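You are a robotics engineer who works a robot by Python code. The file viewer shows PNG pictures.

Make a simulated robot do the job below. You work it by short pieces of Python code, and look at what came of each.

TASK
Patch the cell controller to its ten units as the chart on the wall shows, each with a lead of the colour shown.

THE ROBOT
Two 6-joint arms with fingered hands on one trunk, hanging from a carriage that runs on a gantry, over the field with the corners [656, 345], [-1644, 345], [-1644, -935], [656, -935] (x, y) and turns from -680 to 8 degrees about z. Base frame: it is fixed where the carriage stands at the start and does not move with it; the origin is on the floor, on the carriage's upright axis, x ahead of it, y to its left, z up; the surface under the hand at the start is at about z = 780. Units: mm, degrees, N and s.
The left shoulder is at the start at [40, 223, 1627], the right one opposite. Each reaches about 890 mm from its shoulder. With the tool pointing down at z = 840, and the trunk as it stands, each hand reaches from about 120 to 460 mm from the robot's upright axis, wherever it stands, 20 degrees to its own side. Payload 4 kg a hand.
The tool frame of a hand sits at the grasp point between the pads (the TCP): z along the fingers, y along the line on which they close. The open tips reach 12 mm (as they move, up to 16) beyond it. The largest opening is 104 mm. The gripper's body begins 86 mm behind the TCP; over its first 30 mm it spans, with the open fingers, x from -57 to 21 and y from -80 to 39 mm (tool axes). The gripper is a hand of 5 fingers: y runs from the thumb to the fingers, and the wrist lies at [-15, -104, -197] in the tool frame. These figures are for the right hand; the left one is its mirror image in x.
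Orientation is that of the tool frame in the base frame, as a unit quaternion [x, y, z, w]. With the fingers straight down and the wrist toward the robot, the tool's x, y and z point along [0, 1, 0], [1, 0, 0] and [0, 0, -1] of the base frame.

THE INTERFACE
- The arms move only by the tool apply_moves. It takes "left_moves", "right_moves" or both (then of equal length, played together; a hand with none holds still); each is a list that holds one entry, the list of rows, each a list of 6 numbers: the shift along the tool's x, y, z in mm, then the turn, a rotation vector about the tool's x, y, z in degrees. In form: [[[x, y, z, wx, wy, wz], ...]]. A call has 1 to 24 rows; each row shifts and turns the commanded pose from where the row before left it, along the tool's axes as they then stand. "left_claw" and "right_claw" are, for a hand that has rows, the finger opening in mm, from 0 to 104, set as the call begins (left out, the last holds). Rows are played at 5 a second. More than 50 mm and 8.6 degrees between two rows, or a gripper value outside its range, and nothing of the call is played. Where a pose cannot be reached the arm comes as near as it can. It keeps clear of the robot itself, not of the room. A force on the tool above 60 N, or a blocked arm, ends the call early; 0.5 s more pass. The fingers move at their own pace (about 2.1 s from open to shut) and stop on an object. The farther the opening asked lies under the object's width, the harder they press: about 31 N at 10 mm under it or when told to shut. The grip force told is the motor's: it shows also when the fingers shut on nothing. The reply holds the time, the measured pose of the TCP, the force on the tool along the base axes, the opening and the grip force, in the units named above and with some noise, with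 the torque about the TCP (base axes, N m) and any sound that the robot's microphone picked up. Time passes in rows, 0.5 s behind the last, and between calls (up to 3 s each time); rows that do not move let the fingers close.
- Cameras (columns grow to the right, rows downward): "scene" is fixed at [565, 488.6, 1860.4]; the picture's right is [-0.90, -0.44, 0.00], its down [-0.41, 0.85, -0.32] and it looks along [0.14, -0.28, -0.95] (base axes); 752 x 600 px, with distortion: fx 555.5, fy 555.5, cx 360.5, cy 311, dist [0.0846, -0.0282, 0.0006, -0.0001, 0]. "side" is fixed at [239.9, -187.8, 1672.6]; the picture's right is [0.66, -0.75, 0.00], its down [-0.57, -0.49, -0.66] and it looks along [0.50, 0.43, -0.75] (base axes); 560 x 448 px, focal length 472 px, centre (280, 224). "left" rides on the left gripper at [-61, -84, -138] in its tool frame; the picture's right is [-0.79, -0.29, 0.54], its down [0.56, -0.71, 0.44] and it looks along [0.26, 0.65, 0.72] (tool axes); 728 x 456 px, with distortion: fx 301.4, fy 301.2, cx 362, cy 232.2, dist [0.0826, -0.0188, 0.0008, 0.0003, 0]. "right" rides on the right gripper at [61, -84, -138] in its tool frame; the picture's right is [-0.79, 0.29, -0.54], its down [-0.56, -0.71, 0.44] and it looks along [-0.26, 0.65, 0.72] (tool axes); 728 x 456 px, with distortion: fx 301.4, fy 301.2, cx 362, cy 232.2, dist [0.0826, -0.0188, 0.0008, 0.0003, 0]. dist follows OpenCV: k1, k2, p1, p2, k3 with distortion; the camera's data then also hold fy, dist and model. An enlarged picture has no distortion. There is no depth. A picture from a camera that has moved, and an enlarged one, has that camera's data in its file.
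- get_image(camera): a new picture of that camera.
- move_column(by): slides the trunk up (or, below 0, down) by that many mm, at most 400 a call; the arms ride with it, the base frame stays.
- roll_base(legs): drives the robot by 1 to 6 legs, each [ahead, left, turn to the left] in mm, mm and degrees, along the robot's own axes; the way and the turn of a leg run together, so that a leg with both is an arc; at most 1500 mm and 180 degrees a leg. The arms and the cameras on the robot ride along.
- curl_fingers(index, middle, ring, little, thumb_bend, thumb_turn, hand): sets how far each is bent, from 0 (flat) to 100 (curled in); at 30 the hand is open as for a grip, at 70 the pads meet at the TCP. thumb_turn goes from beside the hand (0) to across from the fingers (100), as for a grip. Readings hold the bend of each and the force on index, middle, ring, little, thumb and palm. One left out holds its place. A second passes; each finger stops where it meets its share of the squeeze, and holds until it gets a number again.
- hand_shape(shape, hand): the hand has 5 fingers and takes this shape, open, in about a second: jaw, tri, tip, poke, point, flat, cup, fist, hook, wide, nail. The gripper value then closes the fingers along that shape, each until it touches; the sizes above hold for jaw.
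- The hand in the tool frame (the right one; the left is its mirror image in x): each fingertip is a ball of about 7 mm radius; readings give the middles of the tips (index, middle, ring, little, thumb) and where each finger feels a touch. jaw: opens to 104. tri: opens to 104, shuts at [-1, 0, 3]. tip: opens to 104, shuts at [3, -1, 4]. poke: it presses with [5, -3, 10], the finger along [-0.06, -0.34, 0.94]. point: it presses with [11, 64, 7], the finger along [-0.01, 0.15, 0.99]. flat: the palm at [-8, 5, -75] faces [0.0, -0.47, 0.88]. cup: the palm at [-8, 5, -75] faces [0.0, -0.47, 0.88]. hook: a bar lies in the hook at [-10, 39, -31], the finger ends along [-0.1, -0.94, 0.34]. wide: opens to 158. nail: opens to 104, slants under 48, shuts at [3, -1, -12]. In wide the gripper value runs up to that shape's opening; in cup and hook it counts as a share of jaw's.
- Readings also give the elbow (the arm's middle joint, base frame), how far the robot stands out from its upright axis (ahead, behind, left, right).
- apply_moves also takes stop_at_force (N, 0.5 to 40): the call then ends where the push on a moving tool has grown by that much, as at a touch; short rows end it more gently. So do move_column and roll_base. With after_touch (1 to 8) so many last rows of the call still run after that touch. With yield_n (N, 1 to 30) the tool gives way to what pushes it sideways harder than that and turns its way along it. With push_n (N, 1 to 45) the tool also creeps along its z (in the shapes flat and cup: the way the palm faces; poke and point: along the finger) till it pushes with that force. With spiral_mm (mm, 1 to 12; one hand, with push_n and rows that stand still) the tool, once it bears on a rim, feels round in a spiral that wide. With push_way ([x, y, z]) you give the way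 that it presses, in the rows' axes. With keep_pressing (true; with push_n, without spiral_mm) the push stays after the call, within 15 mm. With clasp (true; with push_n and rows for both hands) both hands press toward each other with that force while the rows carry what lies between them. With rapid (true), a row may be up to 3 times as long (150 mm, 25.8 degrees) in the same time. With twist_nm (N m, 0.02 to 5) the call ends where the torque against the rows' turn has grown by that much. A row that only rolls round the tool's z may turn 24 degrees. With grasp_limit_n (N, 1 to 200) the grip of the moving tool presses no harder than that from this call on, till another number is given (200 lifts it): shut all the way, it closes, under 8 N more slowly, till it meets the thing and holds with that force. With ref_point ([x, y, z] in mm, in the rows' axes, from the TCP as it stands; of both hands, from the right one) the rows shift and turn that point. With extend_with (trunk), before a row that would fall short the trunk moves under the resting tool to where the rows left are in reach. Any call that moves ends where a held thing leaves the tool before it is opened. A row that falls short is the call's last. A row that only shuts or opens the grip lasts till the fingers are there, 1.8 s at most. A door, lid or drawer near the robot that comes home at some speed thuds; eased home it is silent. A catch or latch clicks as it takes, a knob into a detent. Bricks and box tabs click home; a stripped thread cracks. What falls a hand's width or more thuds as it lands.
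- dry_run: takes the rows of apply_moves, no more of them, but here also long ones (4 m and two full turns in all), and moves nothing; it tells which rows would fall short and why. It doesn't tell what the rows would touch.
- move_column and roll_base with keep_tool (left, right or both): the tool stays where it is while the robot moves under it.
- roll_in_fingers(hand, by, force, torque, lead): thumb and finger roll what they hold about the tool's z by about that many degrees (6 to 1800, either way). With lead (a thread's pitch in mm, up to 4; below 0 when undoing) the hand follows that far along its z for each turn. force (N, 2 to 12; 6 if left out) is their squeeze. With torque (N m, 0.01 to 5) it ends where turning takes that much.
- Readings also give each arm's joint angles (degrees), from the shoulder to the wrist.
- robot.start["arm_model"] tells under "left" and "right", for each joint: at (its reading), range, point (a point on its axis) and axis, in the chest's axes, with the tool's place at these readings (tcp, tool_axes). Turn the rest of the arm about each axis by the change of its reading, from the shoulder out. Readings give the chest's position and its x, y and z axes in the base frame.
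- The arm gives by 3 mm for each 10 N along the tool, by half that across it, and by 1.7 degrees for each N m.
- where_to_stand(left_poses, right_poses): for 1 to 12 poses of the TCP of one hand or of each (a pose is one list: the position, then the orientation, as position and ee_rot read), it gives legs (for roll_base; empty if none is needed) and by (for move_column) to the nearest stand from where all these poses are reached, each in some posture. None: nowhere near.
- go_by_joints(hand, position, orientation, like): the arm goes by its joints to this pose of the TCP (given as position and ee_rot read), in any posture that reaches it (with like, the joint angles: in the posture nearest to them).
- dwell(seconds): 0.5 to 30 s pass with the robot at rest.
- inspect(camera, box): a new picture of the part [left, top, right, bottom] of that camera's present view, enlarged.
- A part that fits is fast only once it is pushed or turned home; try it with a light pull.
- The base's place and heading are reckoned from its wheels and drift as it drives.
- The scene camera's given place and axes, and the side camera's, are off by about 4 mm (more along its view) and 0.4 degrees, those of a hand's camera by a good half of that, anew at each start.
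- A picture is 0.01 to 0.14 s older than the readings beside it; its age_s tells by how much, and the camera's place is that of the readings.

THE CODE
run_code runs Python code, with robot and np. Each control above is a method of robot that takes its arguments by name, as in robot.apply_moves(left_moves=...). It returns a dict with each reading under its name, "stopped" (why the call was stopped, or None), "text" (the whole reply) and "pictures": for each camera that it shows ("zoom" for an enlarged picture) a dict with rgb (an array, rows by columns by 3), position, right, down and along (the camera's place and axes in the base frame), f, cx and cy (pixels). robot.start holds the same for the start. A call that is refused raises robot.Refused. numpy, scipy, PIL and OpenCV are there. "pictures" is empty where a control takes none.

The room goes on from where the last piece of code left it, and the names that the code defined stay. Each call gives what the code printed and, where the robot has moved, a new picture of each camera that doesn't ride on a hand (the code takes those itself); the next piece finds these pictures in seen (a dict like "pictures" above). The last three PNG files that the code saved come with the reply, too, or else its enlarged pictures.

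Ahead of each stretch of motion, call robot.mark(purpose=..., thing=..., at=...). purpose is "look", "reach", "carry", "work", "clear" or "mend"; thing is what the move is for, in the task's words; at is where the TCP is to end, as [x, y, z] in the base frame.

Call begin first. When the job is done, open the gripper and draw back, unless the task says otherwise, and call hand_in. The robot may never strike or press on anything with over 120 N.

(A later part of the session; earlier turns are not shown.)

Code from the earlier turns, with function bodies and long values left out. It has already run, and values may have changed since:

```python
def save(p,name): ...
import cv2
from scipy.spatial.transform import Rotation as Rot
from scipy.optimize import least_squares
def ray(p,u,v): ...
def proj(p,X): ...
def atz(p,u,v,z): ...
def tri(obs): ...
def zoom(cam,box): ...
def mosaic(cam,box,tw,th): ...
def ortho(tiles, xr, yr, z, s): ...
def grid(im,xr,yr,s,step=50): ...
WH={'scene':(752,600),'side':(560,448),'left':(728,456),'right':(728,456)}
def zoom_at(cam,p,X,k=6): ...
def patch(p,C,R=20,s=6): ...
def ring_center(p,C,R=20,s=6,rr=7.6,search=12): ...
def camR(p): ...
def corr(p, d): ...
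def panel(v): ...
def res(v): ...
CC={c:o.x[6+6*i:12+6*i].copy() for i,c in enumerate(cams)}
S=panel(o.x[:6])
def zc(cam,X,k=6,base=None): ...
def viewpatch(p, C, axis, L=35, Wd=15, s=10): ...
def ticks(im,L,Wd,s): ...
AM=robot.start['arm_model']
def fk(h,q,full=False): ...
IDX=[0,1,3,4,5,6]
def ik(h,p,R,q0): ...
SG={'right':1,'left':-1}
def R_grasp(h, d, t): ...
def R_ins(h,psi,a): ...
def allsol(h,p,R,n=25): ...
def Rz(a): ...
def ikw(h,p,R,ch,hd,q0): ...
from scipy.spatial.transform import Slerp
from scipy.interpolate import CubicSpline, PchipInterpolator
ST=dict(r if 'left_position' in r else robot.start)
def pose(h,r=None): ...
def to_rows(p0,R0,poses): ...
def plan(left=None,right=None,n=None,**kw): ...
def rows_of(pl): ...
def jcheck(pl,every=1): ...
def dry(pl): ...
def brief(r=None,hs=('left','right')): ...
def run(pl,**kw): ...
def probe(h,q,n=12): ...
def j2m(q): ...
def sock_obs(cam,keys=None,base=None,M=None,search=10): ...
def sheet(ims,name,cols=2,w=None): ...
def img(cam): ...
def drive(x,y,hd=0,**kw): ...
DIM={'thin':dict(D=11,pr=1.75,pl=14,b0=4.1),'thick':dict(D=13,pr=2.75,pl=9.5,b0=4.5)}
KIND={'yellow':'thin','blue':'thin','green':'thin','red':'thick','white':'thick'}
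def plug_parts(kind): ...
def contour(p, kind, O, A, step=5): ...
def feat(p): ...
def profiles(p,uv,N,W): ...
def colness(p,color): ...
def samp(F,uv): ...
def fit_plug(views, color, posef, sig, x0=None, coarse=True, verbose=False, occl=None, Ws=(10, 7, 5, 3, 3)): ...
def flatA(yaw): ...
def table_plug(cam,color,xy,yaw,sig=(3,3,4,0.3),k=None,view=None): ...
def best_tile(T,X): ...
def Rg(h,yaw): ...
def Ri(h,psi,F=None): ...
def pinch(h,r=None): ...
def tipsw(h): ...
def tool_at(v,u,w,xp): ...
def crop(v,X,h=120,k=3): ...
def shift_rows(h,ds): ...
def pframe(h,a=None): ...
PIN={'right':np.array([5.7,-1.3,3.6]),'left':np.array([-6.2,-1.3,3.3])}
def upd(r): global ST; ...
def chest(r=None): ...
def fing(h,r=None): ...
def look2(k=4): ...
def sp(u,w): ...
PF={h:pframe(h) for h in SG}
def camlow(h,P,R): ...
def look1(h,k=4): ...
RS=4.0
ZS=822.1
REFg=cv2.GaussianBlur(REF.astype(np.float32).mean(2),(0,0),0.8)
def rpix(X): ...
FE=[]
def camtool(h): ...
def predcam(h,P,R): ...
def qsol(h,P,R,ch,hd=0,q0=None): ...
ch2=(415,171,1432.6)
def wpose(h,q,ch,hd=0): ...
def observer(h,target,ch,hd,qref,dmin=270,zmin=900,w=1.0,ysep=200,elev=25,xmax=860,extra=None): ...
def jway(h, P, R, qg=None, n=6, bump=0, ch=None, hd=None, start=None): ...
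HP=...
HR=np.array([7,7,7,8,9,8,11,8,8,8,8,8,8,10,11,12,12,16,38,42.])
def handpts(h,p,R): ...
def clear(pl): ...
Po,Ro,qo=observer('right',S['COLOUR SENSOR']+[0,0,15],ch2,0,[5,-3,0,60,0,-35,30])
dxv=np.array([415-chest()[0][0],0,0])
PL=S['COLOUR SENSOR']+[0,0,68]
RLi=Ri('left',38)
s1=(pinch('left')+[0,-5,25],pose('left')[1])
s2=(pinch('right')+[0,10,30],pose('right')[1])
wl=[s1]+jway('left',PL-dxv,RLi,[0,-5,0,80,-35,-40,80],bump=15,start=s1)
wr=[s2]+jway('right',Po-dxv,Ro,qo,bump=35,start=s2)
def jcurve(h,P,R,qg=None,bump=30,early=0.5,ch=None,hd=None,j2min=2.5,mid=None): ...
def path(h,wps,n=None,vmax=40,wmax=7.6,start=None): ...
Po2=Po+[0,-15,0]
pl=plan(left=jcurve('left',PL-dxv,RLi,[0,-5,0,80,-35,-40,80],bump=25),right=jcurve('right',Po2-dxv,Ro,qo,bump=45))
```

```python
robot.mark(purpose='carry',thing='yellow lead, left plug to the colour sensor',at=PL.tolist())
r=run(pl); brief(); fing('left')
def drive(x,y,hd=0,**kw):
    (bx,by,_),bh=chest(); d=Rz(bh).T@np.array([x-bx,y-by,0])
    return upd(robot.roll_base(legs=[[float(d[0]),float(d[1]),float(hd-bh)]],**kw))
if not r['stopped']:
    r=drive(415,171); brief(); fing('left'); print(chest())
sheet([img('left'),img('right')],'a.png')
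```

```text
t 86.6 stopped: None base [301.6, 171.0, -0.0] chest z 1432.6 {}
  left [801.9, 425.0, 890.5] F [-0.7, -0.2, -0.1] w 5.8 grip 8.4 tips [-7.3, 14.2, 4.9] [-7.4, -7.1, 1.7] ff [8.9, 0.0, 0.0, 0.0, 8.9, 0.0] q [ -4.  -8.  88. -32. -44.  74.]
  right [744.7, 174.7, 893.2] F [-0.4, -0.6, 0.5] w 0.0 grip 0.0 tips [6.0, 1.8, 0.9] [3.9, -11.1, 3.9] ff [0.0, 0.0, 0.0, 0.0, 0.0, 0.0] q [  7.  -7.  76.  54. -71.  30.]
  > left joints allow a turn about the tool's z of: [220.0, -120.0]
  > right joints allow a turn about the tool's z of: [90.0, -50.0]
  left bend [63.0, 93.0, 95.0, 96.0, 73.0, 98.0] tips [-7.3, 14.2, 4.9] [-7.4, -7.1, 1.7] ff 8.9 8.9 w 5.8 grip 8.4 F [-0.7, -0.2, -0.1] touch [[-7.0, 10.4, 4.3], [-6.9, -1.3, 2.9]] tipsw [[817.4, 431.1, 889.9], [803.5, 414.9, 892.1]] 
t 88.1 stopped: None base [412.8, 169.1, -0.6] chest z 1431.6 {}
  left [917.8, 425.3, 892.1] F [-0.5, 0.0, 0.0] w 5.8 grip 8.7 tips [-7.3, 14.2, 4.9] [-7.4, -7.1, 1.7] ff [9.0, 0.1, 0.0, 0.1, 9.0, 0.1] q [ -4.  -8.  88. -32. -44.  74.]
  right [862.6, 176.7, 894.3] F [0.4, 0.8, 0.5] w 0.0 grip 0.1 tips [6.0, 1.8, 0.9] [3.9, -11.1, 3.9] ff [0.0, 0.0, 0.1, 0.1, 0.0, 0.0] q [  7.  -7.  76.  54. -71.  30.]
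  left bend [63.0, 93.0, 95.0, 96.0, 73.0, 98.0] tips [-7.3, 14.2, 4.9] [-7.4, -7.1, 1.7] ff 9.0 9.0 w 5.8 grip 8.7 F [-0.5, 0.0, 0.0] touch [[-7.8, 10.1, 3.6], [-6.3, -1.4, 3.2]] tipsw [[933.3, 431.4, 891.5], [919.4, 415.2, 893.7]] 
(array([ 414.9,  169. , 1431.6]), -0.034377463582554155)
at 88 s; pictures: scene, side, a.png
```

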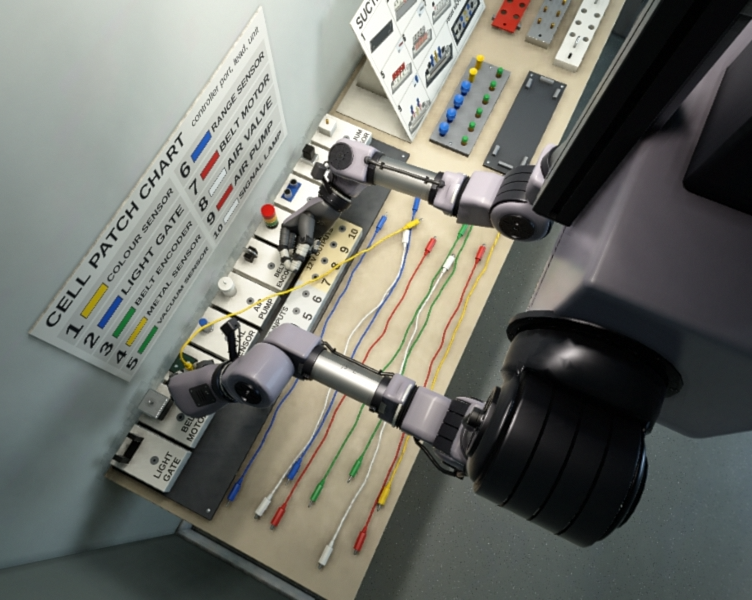

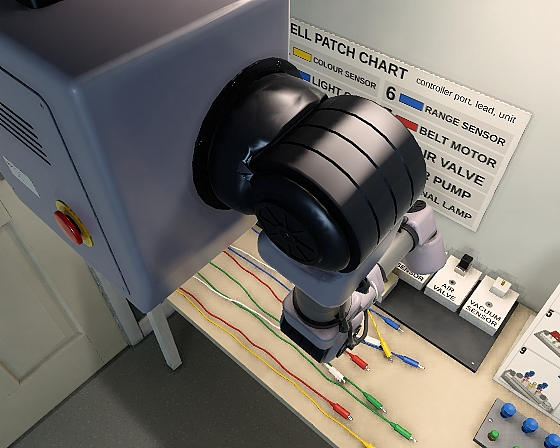

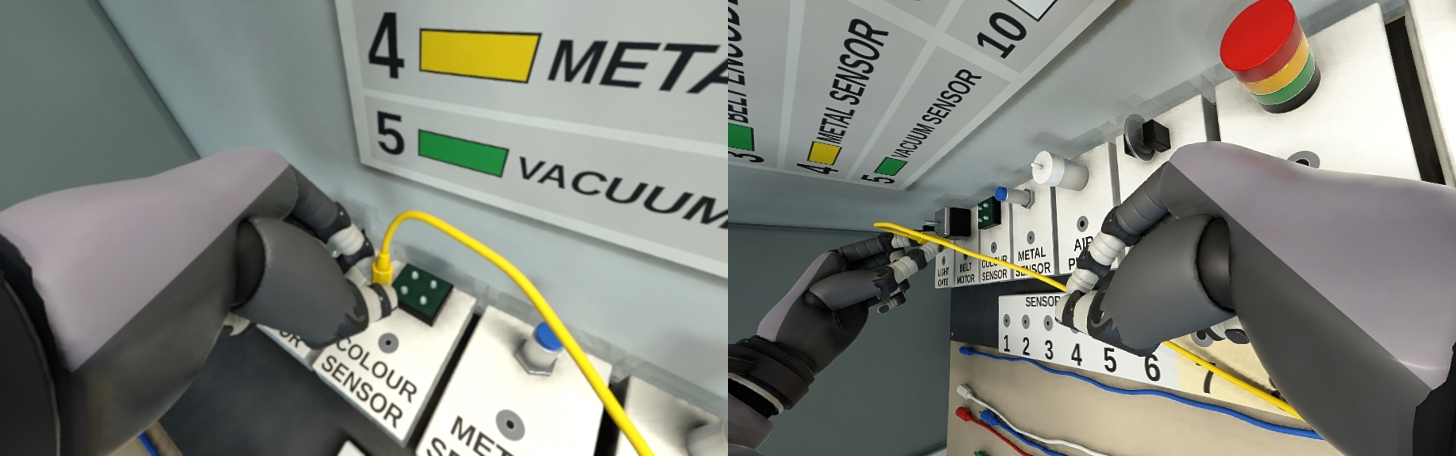

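```python
def applyT(p,T):
    q=dict(p); q['position']=T[0]@np.array(p['position'])+T[1]
    for k in ('right','down','along'): q[k]=T[0]@np.array(p[k])
    return q
DR=(np.eye(3),np.zeros(3))   # odometry -> panel frame
def localize(cam,maxd=430,T=None,verbose=True,search=9,nmax=9):
    T=T or DR; base=img(cam); b=applyT(corr(base,CC[cam]),T); W,H=WH[cam]; cand=[]
    for k,C,hh in FE:
        v=C-b['position']; d=np.linalg.norm(v)
        if d>maxd or v@b['along']<0.5*d or -v[2]/d<0.2: continue
        u=proj(b,C)
        if 15<u[0]<W-15 and 15<u[1]<H-15: cand.append((d,k,C,hh,u))
    cand.sort(key=lambda c:c[0]); tiles=[]; obs=[]
    for d,k,C,hh,u in cand:
        R_=hh+search; cs=C+np.array([[a*R_,c*R_,0] for a in(-1,1) for c in(-1,1)]); t=None
        for tt in tiles:
            uv=proj(tt,cs); h_,w_=tt['rgb'].shape[:2]
            if uv.min()>0 and uv[:,0].max()<w_ and uv[:,1].max()<h_: t=tt; break
        if t is None:
            if len(tiles)>=nmax: continue
            z=zoom_at(cam,b,C,float(np.clip(d/75,2,6))); t=applyT(corr(z,CC[cam]),T); tiles.append(t)
        C2=np.array([C[0],C[1],ZS]); im=ortho([t],(C[0]-R_,C[0]+R_),(C[1]-R_,C[1]+R_),ZS,RS).astype(np.float32).mean(2); im=cv2.GaussianBlur(im,(0,0),1.0)
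        c=rpix(C); n=int(2*hh*RS)+1; tp=cv2.getRectSubPix(REFg,(n,n),(float(c[0]),float(c[1])))
        m=cv2.matchTemplate(im,tp,cv2.TM_CCOEFF_NORMED); iy,ix=np.unravel_index(m.argmax(),m.shape)
        if m[iy,ix]<0.8 or not(0<iy<m.shape[0]-1 and 0<ix<m.shape[1]-1): continue
        sx=0.5*(m[iy,ix-1]-m[iy,ix+1])/(m[iy,ix-1]-2*m[iy,ix]+m[iy,ix+1]); sy=0.5*(m[iy-1,ix]-m[iy+1,ix])/(m[iy-1,ix]-2*m[iy,ix]+m[iy+1,ix])
        X=np.array([C[0]+R_-(iy+sy+(n-1)/2)/RS,C[1]+R_-(ix+sx+(n-1)/2)/RS,ZS]); v=X-t['position']; obs.append((k,C2,v/np.linalg.norm(v),X))
    o0=b['position']
    if len(obs)<3:
        if verbose: print(cam,'only',len(obs),'marks')
        return None
    Cs=np.array([o[1] for o in obs]); Vs=np.array([o[2] for o in obs])
    def f(x):
        Rr=Rot.from_rotvec(np.radians(x[3:])).as_matrix(); d=Cs-(o0+x[:3]); V=Vs@Rr.T; e=d-V*(d*V).sum(1,keepdims=True)
        e=e.ravel()/0.12; return np.r_[np.sign(e)*np.sqrt(4*np.log1p(e*e/4)),x[:3]/[5,5,2],x[3:]/[0.3,0.3,0.5]]
    o=least_squares(f,np.r_[np.median(Cs-np.array([o[3] for o in obs]),0),0,0,0]); x=o.x; Rr=Rot.from_rotvec(np.radians(x[3:])).as_matrix()
    Tn=(Rr@T[0],Rr@(T[1]-o0)+o0+x[:3]); e=np.linalg.norm(o.fun[:-6].reshape(-1,3),axis=1)*0.12
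    pp=pinch(cam) if cam in SG else o0
    if verbose: print(cam,len(obs),'marks, residual med %.2f max %.2f'%(np.median(e),e.max()),'panel-odom at pinch',Tn[0]@pp+Tn[1]-pp,'rot',np.degrees(Rot.from_matrix(Tn[0]).as_rotvec()))
    return Tn
TL=localize('left'); TR=localize('right')
def zw(cam,X,T=None,k=6):
    T=T or (DR if cam in SG else (np.eye(3),np.zeros(3)))
    b=applyT(corr(img(cam),CC[cam]),T); z=zoom_at(cam,b,X,k)
    return None if z is None else applyT(corr(z,CC[cam]),T)
Pw=TL[0]@pinch('left')+TL[1]
v1=zw('left',Pw,TL,4); v2=zw('right',Pw-[0,0,10],TR,6); v3=zw('scene',Pw)
sheet([v1,v2,v3],'a.png')
```

```text
left 5 marks, residual med 0.03 max 0.05 panel-odom at pinch [ 0.87 -2.22  2.45] rot [-0.05 -0.05 -0.03]
right 17 marks, residual med 0.07 max 0.13 panel-odom at pinch [-1.35  1.93 -0.68] rot [ 0.23  0.03 -0.13]
at 89 s; pictures: a.png
```

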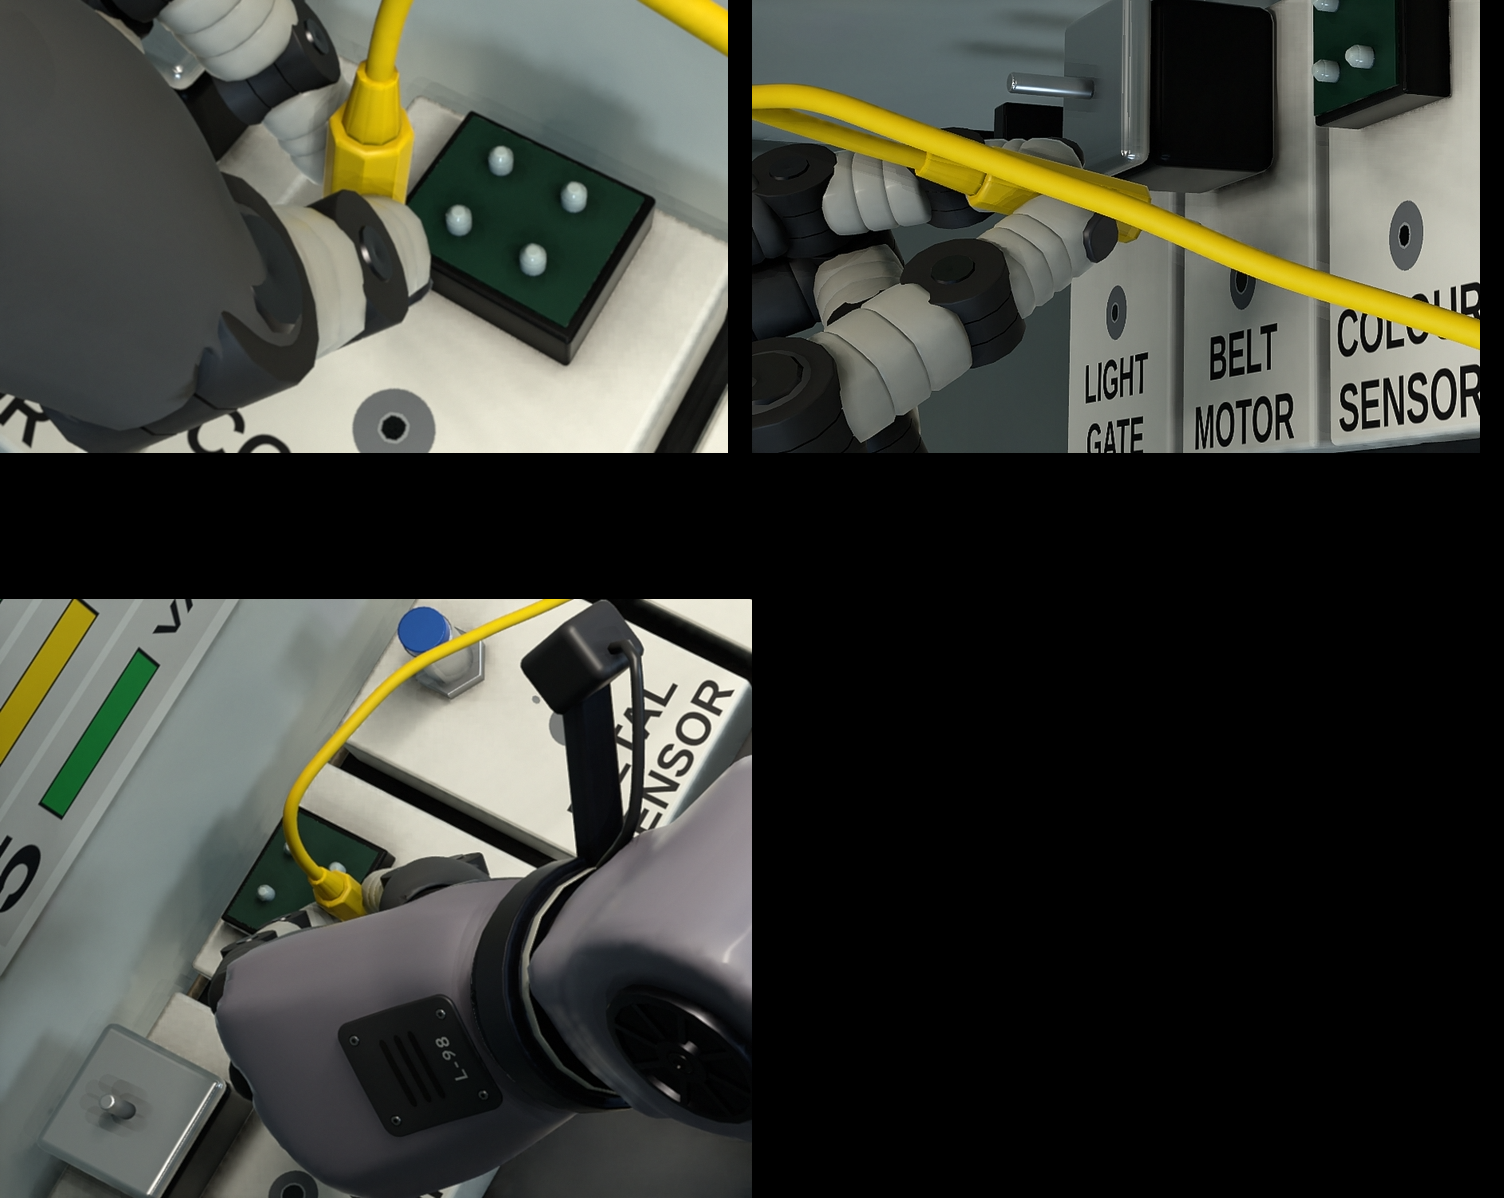

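```python
INH={}
def inhand0(h):
    t=np.array(ST[h+'_fingertips']); y=t[0]-t[4]; y/=np.linalg.norm(y); d=PF[h][:,0]-y*(y@PF[h][:,0]); d/=np.linalg.norm(d)
    A=np.stack([d,y,np.cross(d,y)],1); return (t[0]+t[4])/2+d*17+A[:,2]*(1.5*(1 if (A[:,2]@[SG[h],0,0])>0 else -1)),A
def fit_inhand(h,color,views,T,init=None,sig=(3,1.5,1.5,12,8,6),vs=0.3,coarse=True):
    p,R=pose(h); p=T[0]@p+T[1]; R=T[0]@R; O0,A0=init or inhand0(h); c0=O0-A0[:,0]*17; nv=len(views)
    def loc(x):
        A=A0@Rot.from_rotvec(np.radians([0,x[4],x[5]])).as_matrix()@Rot.from_rotvec(np.radians([x[3],0,0])).as_matrix(); return c0+A0@x[:3]+A[:,0]*17,A
    def f(x,i):
        O,A=loc(x); Ow=R@O+p
        if i>0: Ow=Ow+views[i]['right']*x[4+2*i]+views[i]['down']*x[5+2*i]
        return Ow,R@A
    o=fit_plug(views,color,f,list(sig)+[vs]*(2*(nv-1)),coarse=coarse); O,A=loc(o['x']); o['loc']=(O,A); Ow,Aw=f(o['x'],0)
    o['O'],o['A']=Ow,Aw; o['tip']=Ow+Aw[:,0]*DIM[KIND[color]]['pl']
    print(h,'x',o['x'],'sd',o['sd'][:6],o['q'],'\n   tip',o['tip'],'dir',Aw[:,0].round(3),'tilt %.1f'%np.degrees(np.arccos(-Aw[2,0])),'in tool: O',O,'d',A[:,0].round(3))
    return o
o=fit_inhand('left','yellow',[v1,v2,v3],TL); sheet(o['ov'],'a.png',3); print(S['COLOUR SENSOR'])
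```

```text
left x [ 0.31  1.82 -0.08 29.98 10.11  0.71 -0.02 -0.21 -0.05 -0.03] sd [0.27 0.25 0.09 2.11 0.19 0.38] [(36, 133), (66, 156), (16, 56)] 
   tip [923.58 422.87 864.17] dir [-0.19  0.04 -0.98] tilt 11.2 in tool: O [ 1.83  3.36 17.89] d [ 0.6  -0.11  0.79]
[923.69 419.15 822.19]
at 89 s; pictures: a.png
```

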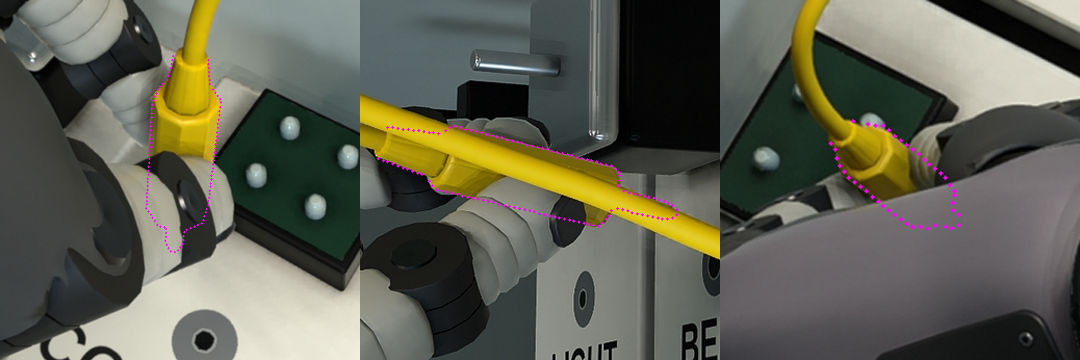

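```python
def align_goal(h,o,T,sock,hgt,color,axis=(0,0,-1)):
    p,R=pose(h); O,A=o['loc']; tip=O+A[:,0]*DIM[KIND[color]]['pl']
    dn=T[0].T@np.array(axis,float); dn/=np.linalg.norm(dn); d=R@A[:,0]; ax=np.cross(d,dn); Rn=Rot.from_rotvec(ax/max(np.linalg.norm(ax),1e-9)*np.arctan2(np.linalg.norm(ax),d@dn)).as_matrix()@R
    tg=T[0].T@(S[sock]+[0,0,hgt]-T[1]); return tg-Rn@tip+Rn@PIN[h],Rn
TT={'left':TL,'right':TR}
def measure(h,color,sock,o=None,other=True,scene=False,side=False,coarse=None,name='a.png',sig=None):
    oh='right' if h=='left' else 'left'
    T=localize(h,T=TT[h]) or TT[h]; TT[h]=T
    p,R=pose(h); O,A=o['loc'] if o else inhand0(h); Pw=T[0]@(p+R@(O-A[:,0]*14))+T[1]; views=[zw(h,Pw+[0,0,8],T,4)]
    if other:
        T2=localize(oh,T=TT[oh]) or TT[oh]; TT[oh]=T2; v=zw(oh,Pw-[0,0,4],T2,6)
        if v is not None: views.append(v)
    if scene: views.append(zw('scene',Pw))
    if side: views.append(zw('side',Pw))
    o2=fit_inhand(h,color,views,T,init=o['loc'] if o else None,sig=sig or ((1.5,1,1,10,4,3) if o else (3,1.5,1.5,12,8,6)))
    print('   tip - socket',o2['tip']-S[sock]); o2['views']=views
    sheet(o2['ov'],name,4); return o2
P,Rn=align_goal('left',o,TL,'COLOUR SENSOR',7,'yellow')
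pl=plan(left=[(P,Rn)],n=6); dry(pl); clear(pl)
r=run(pl); fing('left'); print(P,pinch('left'))
o=measure('left','yellow','COLOUR SENSOR',o,scene=True); sheet(o['views'][:2],'b.png')
```

```text
left 6 rows; end q [ -7.  -4.  76. -51. -21. 103.] margin 16 err 0.0 min|q6| 21 max step 8
  dry: every row is in reach
left fingertips at the last pose, as now bent (base frame): [[928.0, 429.0, 857.0], [879.0, 438.0, 886.0], [862.0, 446.0, 882.0], [848.0, 455.0, 877.0], [914.0, 413.0, 857.0]]
  left lowest 848 lowest over panel 848 max x 940 y 339..499
  left bend [63.0, 93.0, 95.0, 96.0, 73.0, 98.0] tips [-7.3, 14.2, 4.9] [-7.4, -5.8, 1.5] ff 8.9 9.0 w 5.8 grip 8.6 F [0.0, 0.6, -0.7] touch [[-7.2, 9.9, 3.7], [-7.0, -0.3, 2.5]] tipsw [[927.8, 428.5, 857.3], [914.3, 413.3, 857.9]] 
[916.95 417.7  856.6 ] [917.17 417.07 856.27]
left 3 marks, residual med 0.01 max 0.01 panel-odom at pinch [ 1.7  -2.3   1.97] rot [-0.05 -0.05  0.04]
right 19 marks, residual med 0.06 max 0.12 panel-odom at pinch [-0.94  3.5   0.34] rot [ 0.16  0.02 -0.1 ]
left x [-0.44 -1.25 -0.89  6.32  0.01  0.96 -0.22 -0.07 -0.03  0.06] sd [0.27 0.25 0.08 3.67 0.27 0.37] [(36, 132), (44, 138), (10, 39)] 
   tip [923.56 419.16 828.81] dir [ 0.01  0.01 -1.  ] tilt 0.8 in tool: O [ 2.56  3.14 16.74] d [ 0.6 -0.1  0.8]
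   tip - socket [-0.13  0.01  6.62]
at 90 s; pictures: scene, side, a.png, b.png
```

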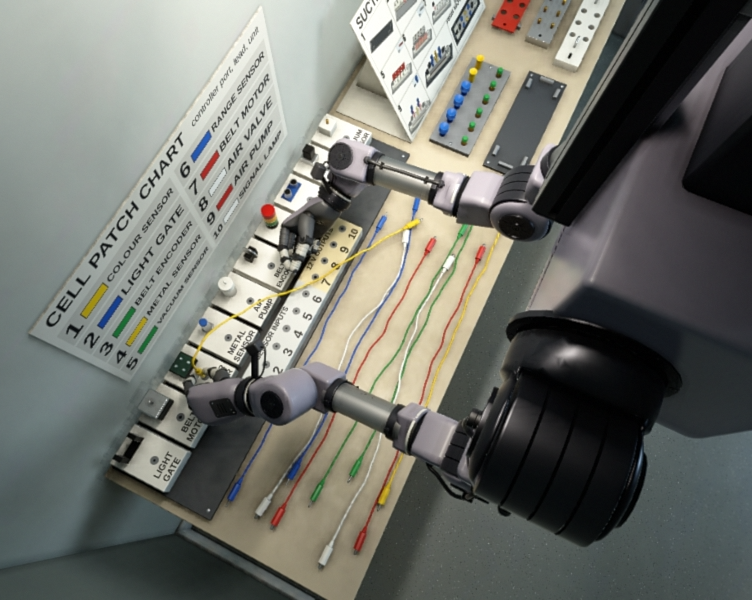

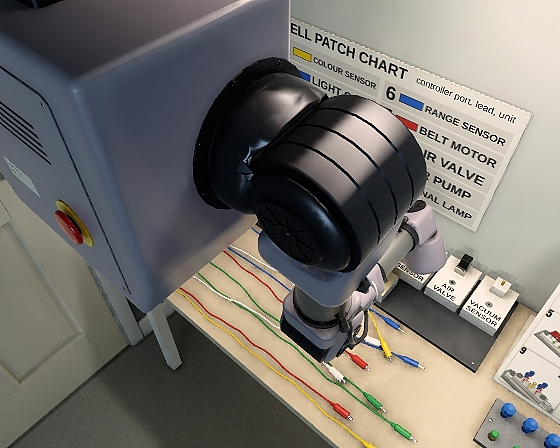

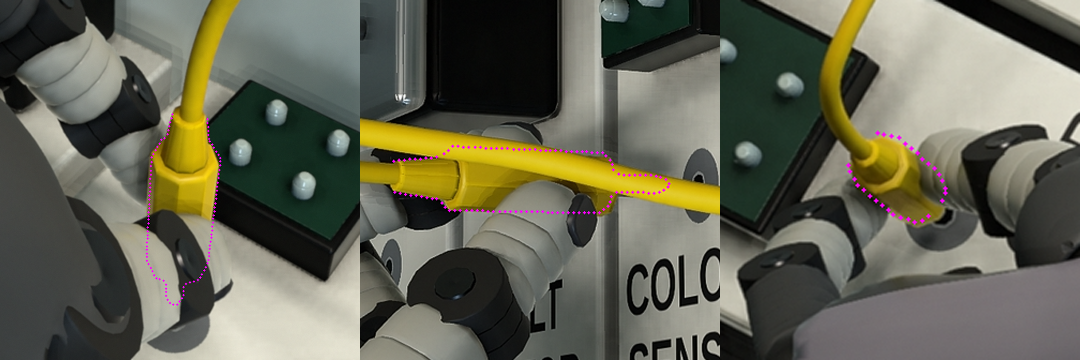

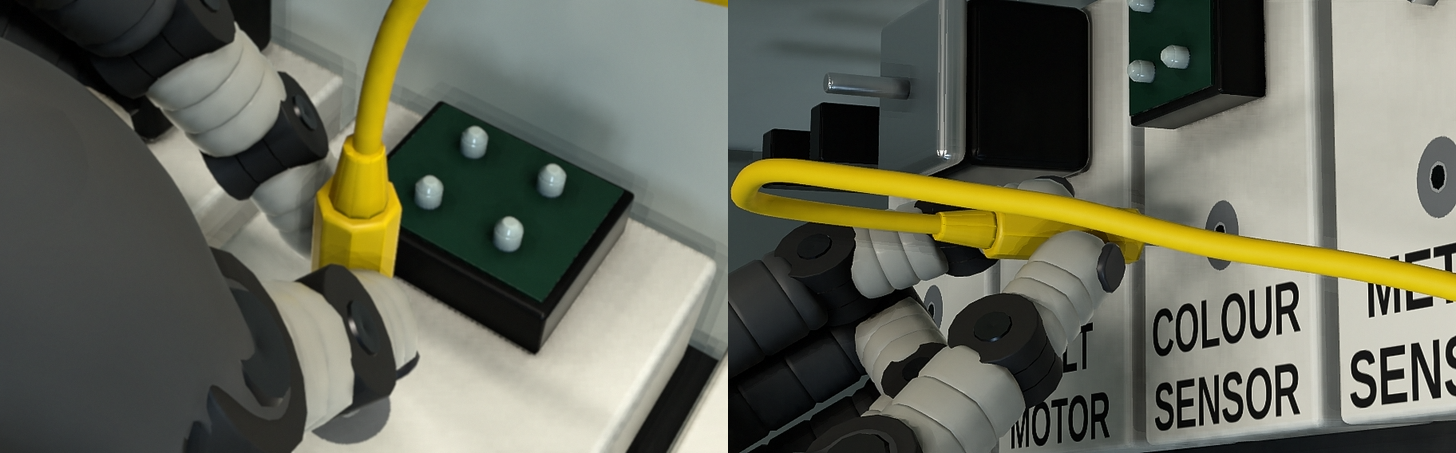

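```python
def fit_inhand(h,color,views,T,init=None,sig=(3,1.5,1.5,12,8,6),vs=0.2,ts=1.5,coarse=True):
    p,R=pose(h); p=T[0]@p+T[1]; R=T[0]@R; O0,A0=init or inhand0(h); c0=O0-A0[:,0]*17; nv=len(views)
    def loc(x):
        A=A0@Rot.from_rotvec(np.radians([0,x[4],x[5]])).as_matrix()@Rot.from_rotvec(np.radians([x[3],0,0])).as_matrix(); return c0+A0@x[:3]+A[:,0]*17,A
    def f(x,i):
        O,A=loc(x); Ow=R@O+p
        if i>0: Ow=Ow+x[6:9]+views[i]['right']*x[7+2*i]+views[i]['down']*x[8+2*i]
        return Ow,R@A
    o=fit_plug(views,color,f,list(sig)+[ts]*3+[vs]*(2*(nv-1)),coarse=coarse); O,A=loc(o['x']); o['loc']=(O,A); Ow,Aw=f(o['x'],0); Ow=Ow+o['x'][6:9]
    o['O'],o['A']=Ow,Aw; o['tip']=Ow+Aw[:,0]*DIM[KIND[color]]['pl']; o['T']=(T[0],T[1]+o['x'][6:9])
    print(h,'x',o['x'][:9],'sd',o['sd'][:9],o['q'],'\n   tip',o['tip'],'dir',Aw[:,0].round(3),'tilt %.1f'%np.degrees(np.arccos(-Aw[2,0])),'in tool: O',O,'d',A[:,0].round(3))
    return o
vs_=o['views']; o2=fit_inhand('left','yellow',vs_,TT['left'],init=o['loc'],sig=(1.5,1,1,10,3,3)); print(o2['tip']-S['COLOUR SENSOR'])
v=vs_[2]; c=crop(v,S['COLOUR SENSOR']+[0,0,20],60,6)
sheet(o2['ov']+[c],'a.png',4,w=380)
```

```text
left x [ 0.33 -0.29  0.01  8.58 -0.15 -1.44 -0.09  0.34 -0.22] sd [0.59 0.57 0.17 2.76 0.23 0.28 0.55 0.36 0.63] [(45, 134), (48, 138), (18, 38)] 
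   tip [922.45 419.18 828.25] dir [-0.01 -0.   -1.  ] tilt 0.7 in tool: O [ 3.07  2.53 16.69] d [ 0.61 -0.12  0.79]
[-1.24  0.04  6.07]
at 90 s; pictures: a.png
```

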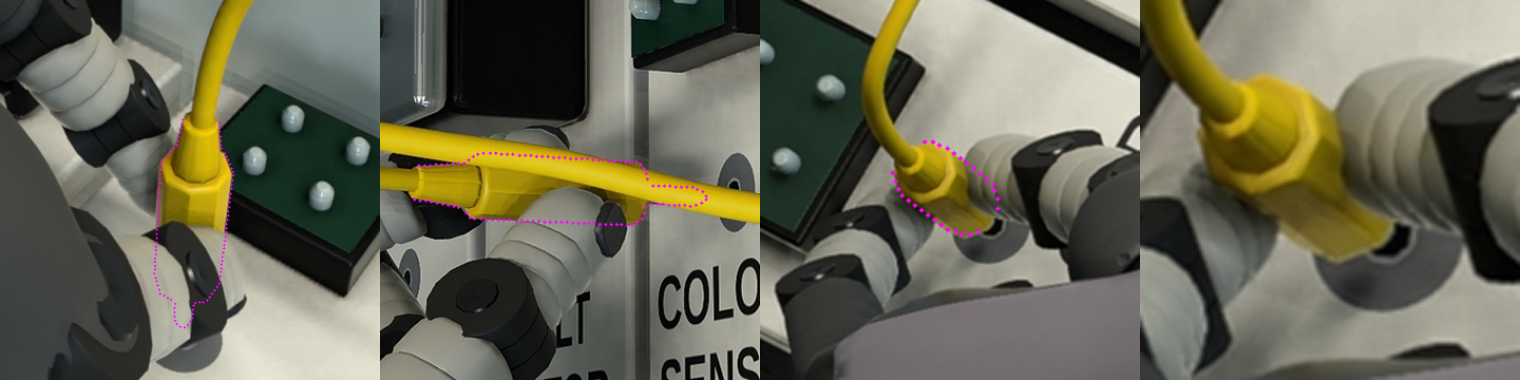

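```python
robot.mark(purpose='work',thing='yellow lead, plug into the colour sensor',at=(S['COLOUR SENSOR']+[0,0,17]).tolist())
z0=pinch('left').copy()
r=upd(robot.apply_moves(left_moves=shift_rows('left',[[0.5,0,-2]]+[[0,0,-2]]*10),stop_at_force=5)); brief(hs=['left']); fing('left'); print(pinch('left')-z0)
o=measure('left','yellow','COLOUR SENSOR',o2,scene=True); sheet(o['views'][:2],'b.png')
```

```text
t 92.5 stopped: stopped in row 9 (left hand): the force on the tool changed by as much as was asked; the commanded pose now lies on the row's line, as far along as the tool got base [413.3, 169.1, -0.6] chest z 1431.5 {}
  left [914.9, 422.0, 843.9] F [-0.6, 0.0, 2.0] w 5.7 grip 9.5 tips [-7.1, 15.0, 5.5] [-6.9, -4.8, 2.3] ff [9.4, 0.0, 0.1, 0.0, 9.7, 0.0] q [ -6.  -3.  72. -58. -19. 111.]
  > left joints allow a turn about the tool's z of: [10.0, -120.0]
  > stopped in row 9 (left hand): the force on the tool changed by as much as was asked; the commanded pose now lies on the row's line, as far along as the tool got
  left bend [63.0, 93.0, 95.0, 96.0, 73.0, 97.0] tips [-7.1, 15.0, 5.5] [-6.9, -4.8, 2.3] ff 9.4 9.7 w 5.7 grip 9.5 F [-0.6, 0.0, 2.0] touch [[-6.8, 10.5, 3.5], [-7.3, 0.4, 2.4]] tipsw [[931.0, 428.7, 845.5], [917.5, 413.9, 845.7]] stopped in row 9 (left hand): the force on the tool changed by as much as was asked; the commanded pose now lies on the row's line, as far along as the tool got
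[  2.48  -0.31 -11.38]
left 3 marks, residual med 0.02 max 0.02 panel-odom at pinch [ 1.07 -1.7   3.03] rot [-0.01 -0.08 -0.1 ]
right 17 marks, residual med 0.06 max 0.12 panel-odom at pinch [-0.8   3.45  0.39] rot [ 0.15 -0.03 -0.11]
left x [-0.48  0.54 -0.46  1.15 -2.21 -3.35  0.47  0.85 -1.11] sd [0.56 0.54 0.26 2.42 0.29 0.25 0.54 0.36 0.61] [(49, 148), (57, 136), (20, 42)] 
   tip [923.81 419.14 817.63] dir [-0.06 -0.04 -1.  ] tilt 4.4 in tool: O [ 2.89  2.16 16.11] d [ 0.62 -0.18  0.77]
   tip - socket [ 0.12 -0.01 -4.56]
at 93 s; pictures: scene, side, a.png, b.png
```

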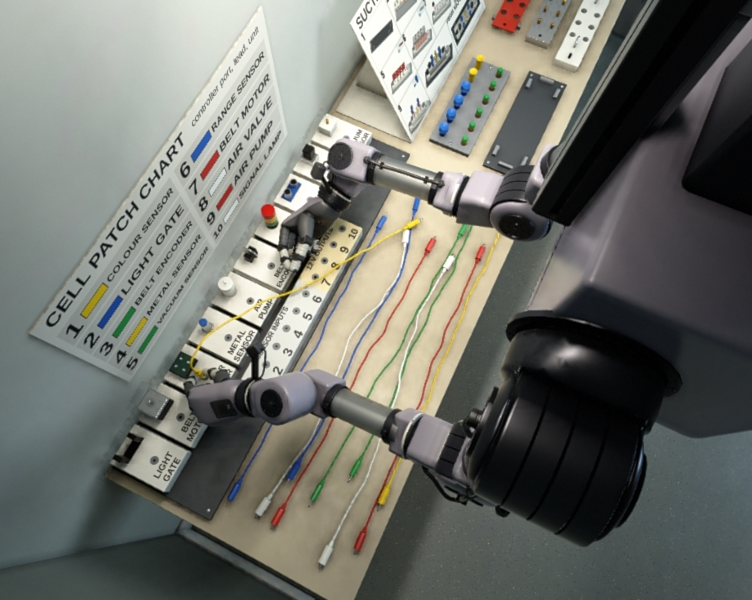

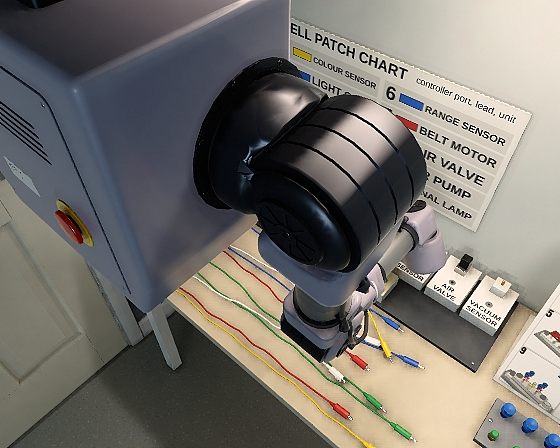

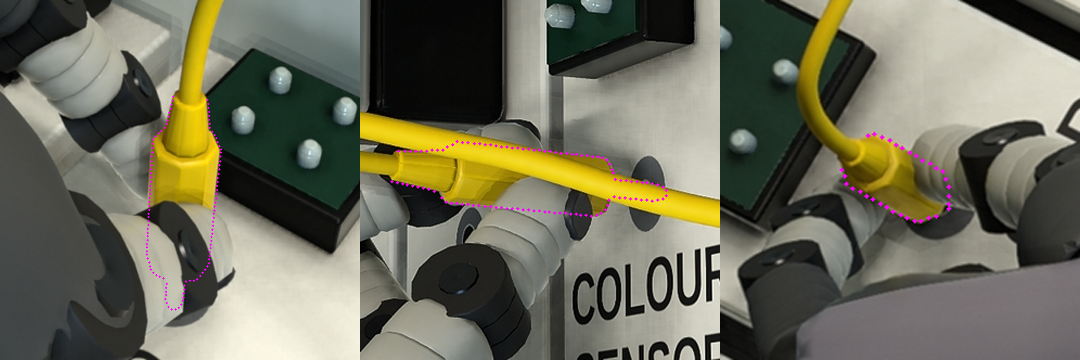

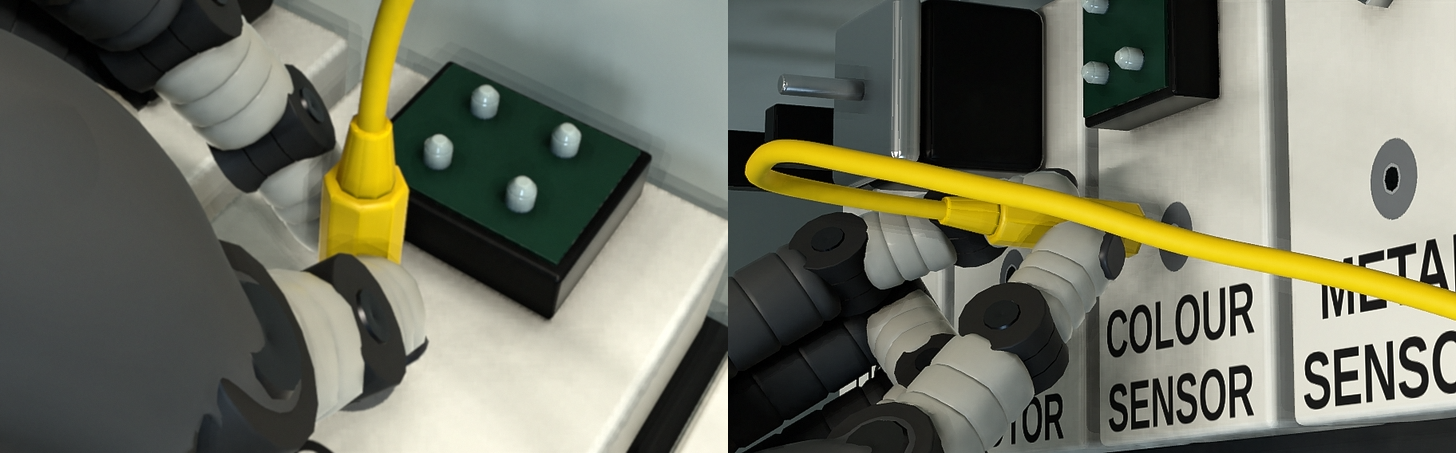

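```python
z0=pinch('left').copy()
r=upd(robot.apply_moves(left_moves=shift_rows('left',[[-1.2,-0.6,0],[-1.0,-0.6,-1]]+[[0,0,-1.5]]*8),stop_at_force=7)); brief(hs=['left']); fing('left'); print(pinch('left')-z0)
o=measure('left','yellow','COLOUR SENSOR',o,scene=True); sheet(o['views'][:2],'b.png')
```

```text
t 94.9 stopped: stopped in row 9 (left hand): the force on the tool changed by as much as was asked; the commanded pose now lies on the row's line, as far along as the tool got base [413.3, 169.1, -0.6] chest z 1431.5 {}
  left [911.5, 421.9, 837.7] F [0.9, 0.0, 2.0] w 5.8 grip 9.4 tips [-7.1, 15.0, 5.5] [-8.6, -4.7, 1.8] ff [9.7, 0.0, 0.1, 0.0, 9.3, 0.1] q [ -7.  -3.  70. -63. -18. 117.]
  > left joints allow a turn about the tool's z of: [10.0, -120.0]
  > stopped in row 9 (left hand): the force on the tool changed by as much as was asked; the commanded pose now lies on the row's line, as far along as the tool got
  left bend [62.0, 93.0, 95.0, 96.0, 74.0, 97.0] tips [-7.1, 15.0, 5.5] [-8.6, -4.7, 1.8] ff 9.7 9.3 w 5.8 grip 9.4 F [0.9, 0.0, 2.0] touch [[-7.1, 11.3, 5.8], [-7.1, -1.3, 2.1]] tipsw [[927.5, 428.7, 839.4], [914.9, 413.1, 841.0]] stopped in row 9 (left hand): the force on the tool changed by as much as was asked; the commanded pose now lies on the row's line, as far along as the tool got
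[-3.39 -0.09 -6.17]
left 3 marks, residual med 0.02 max 0.03 panel-odom at pinch [ 1.92 -2.08  1.51] rot [-0.02 -0.02 -0.11]
right 16 marks, residual med 0.06 max 0.11 panel-odom at pinch [-0.83  3.37  0.43] rot [ 0.13 -0.   -0.11]
left x [-2.6   1.   -0.46 -1.51  1.88  4.52 -0.1   0.24 -0.23] sd [0.53 0.58 0.31 2.4  0.31 0.27 0.55 0.38 0.62] [(39, 135), (45, 131), (22, 39)] 
   tip [924.36 419.85 813.27] dir [ 0.02 -0.01 -1.  ] tilt 1.1 in tool: O [ 0.59  4.86 15.14] d [ 0.59 -0.11  0.8 ]
   tip - socket [ 0.67  0.7  -8.91]
at 95 s; pictures: scene, side, a.png, b.png
```

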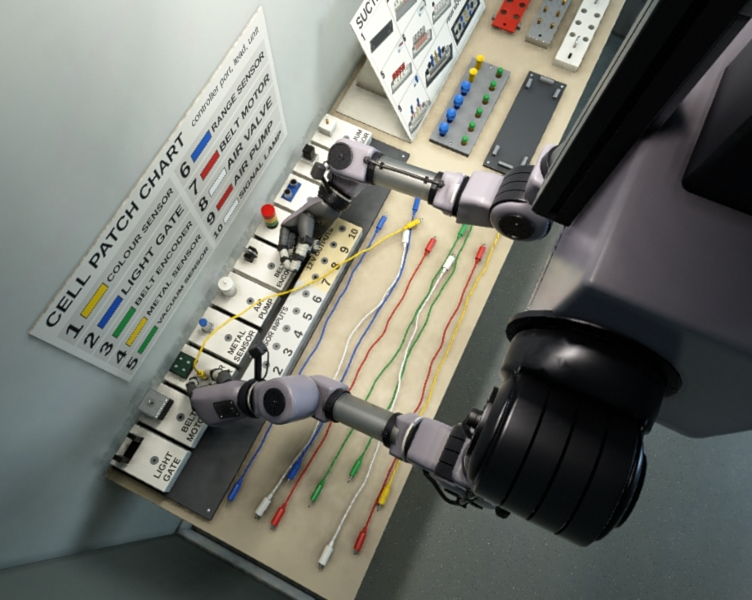

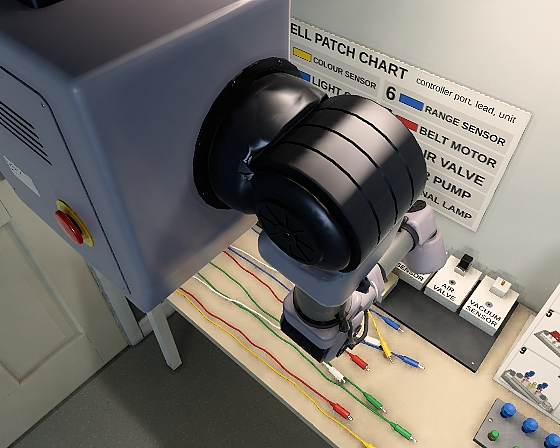

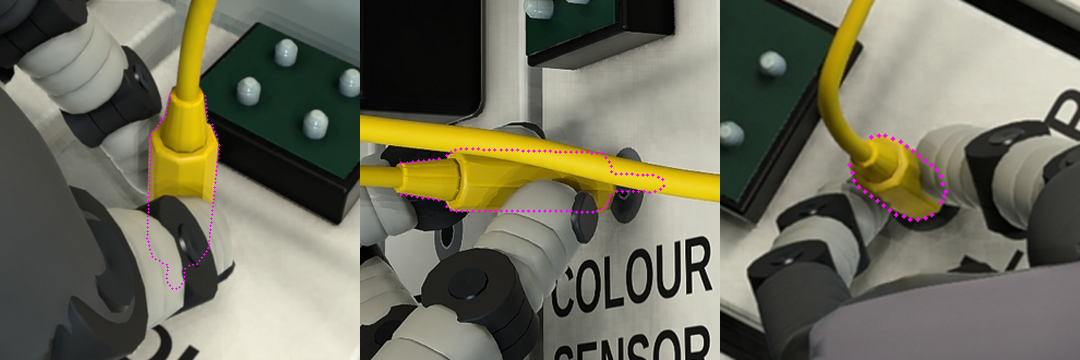

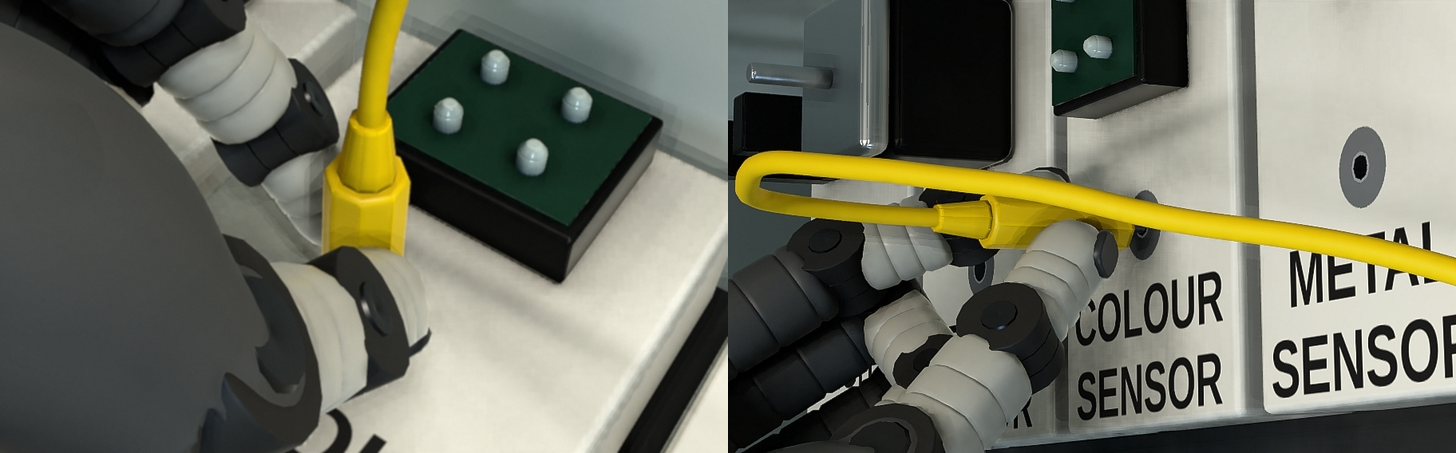

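```python
z0=pinch('left').copy()
r=upd(robot.apply_moves(left_moves=shift_rows('left',[[0,0,-1.2]]*9),stop_at_force=11)); brief(hs=['left']); fing('left'); print(pinch('left')-z0)
o=measure('left','yellow','COLOUR SENSOR',o,scene=True); sheet(o['views'][:2],'b.png')
```

```text
t 97.1 stopped: stopped in row 9 (left hand): the held thing left the tool; the commanded pose is now the measured one base [414.6, 171.4, 0.1] chest z 1430.5 {}
  left [913.4, 425.4, 831.7] F [2.7, 3.5, -0.1] w 7.6 grip 2.4 tips [-6.2, 9.9, 4.1] [-3.9, -12.7, 2.9] ff [4.9, 0.0, 0.0, 0.0, 0.1, 0.0] q [ -6.  -2.  68. -65. -17. 120.]
  > left joints allow a turn about the tool's z of: [0.0, -120.0]
  > stopped in row 9 (left hand): the held thing left the tool; the commanded pose is now the measured one
  left bend [68.0, 93.0, 95.0, 96.0, 66.0, 99.0] tips [-6.2, 9.9, 4.1] [-3.9, -12.7, 2.9] ff 4.9 0.1 w 7.6 grip 2.4 F [2.7, 3.5, -0.1] touch [[-6.2, 5.4, 4.0]] tipsw [[925.1, 429.0, 833.3], [909.9, 412.3, 830.4]] stopped in row 9 (left hand): the held thing left the tool; the commanded pose is now the measured one
[ 1.91  3.52 -5.98]
left 3 marks, residual med 0.17 max 0.48 panel-odom at pinch [ 1.58 -1.87  2.02] rot [ 0.25  0.18 -1.38]
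right 15 marks, residual med 0.06 max 0.15 panel-odom at pinch [-0.11  1.61 -0.3 ] rot [ 0.11 -0.09 -0.09]
left x [-2.47  1.25  4.1  10.49  2.95  0.12 -3.82 -1.16  1.08] sd [0.57 0.48 0.21 1.25 0.21 0.27 0.5  0.34 0.62] [(65, 134), (67, 129), (14, 37)] 
   tip [923.6  419.65 811.62] dir [ 0.01  0.05 -1.  ] tilt 2.7 in tool: O [-3.46  3.53 14.84] d [ 0.62 -0.07  0.78]
   tip - socket [ -0.09   0.5  -10.57]
at 98 s; pictures: scene, side, a.png, b.png
```

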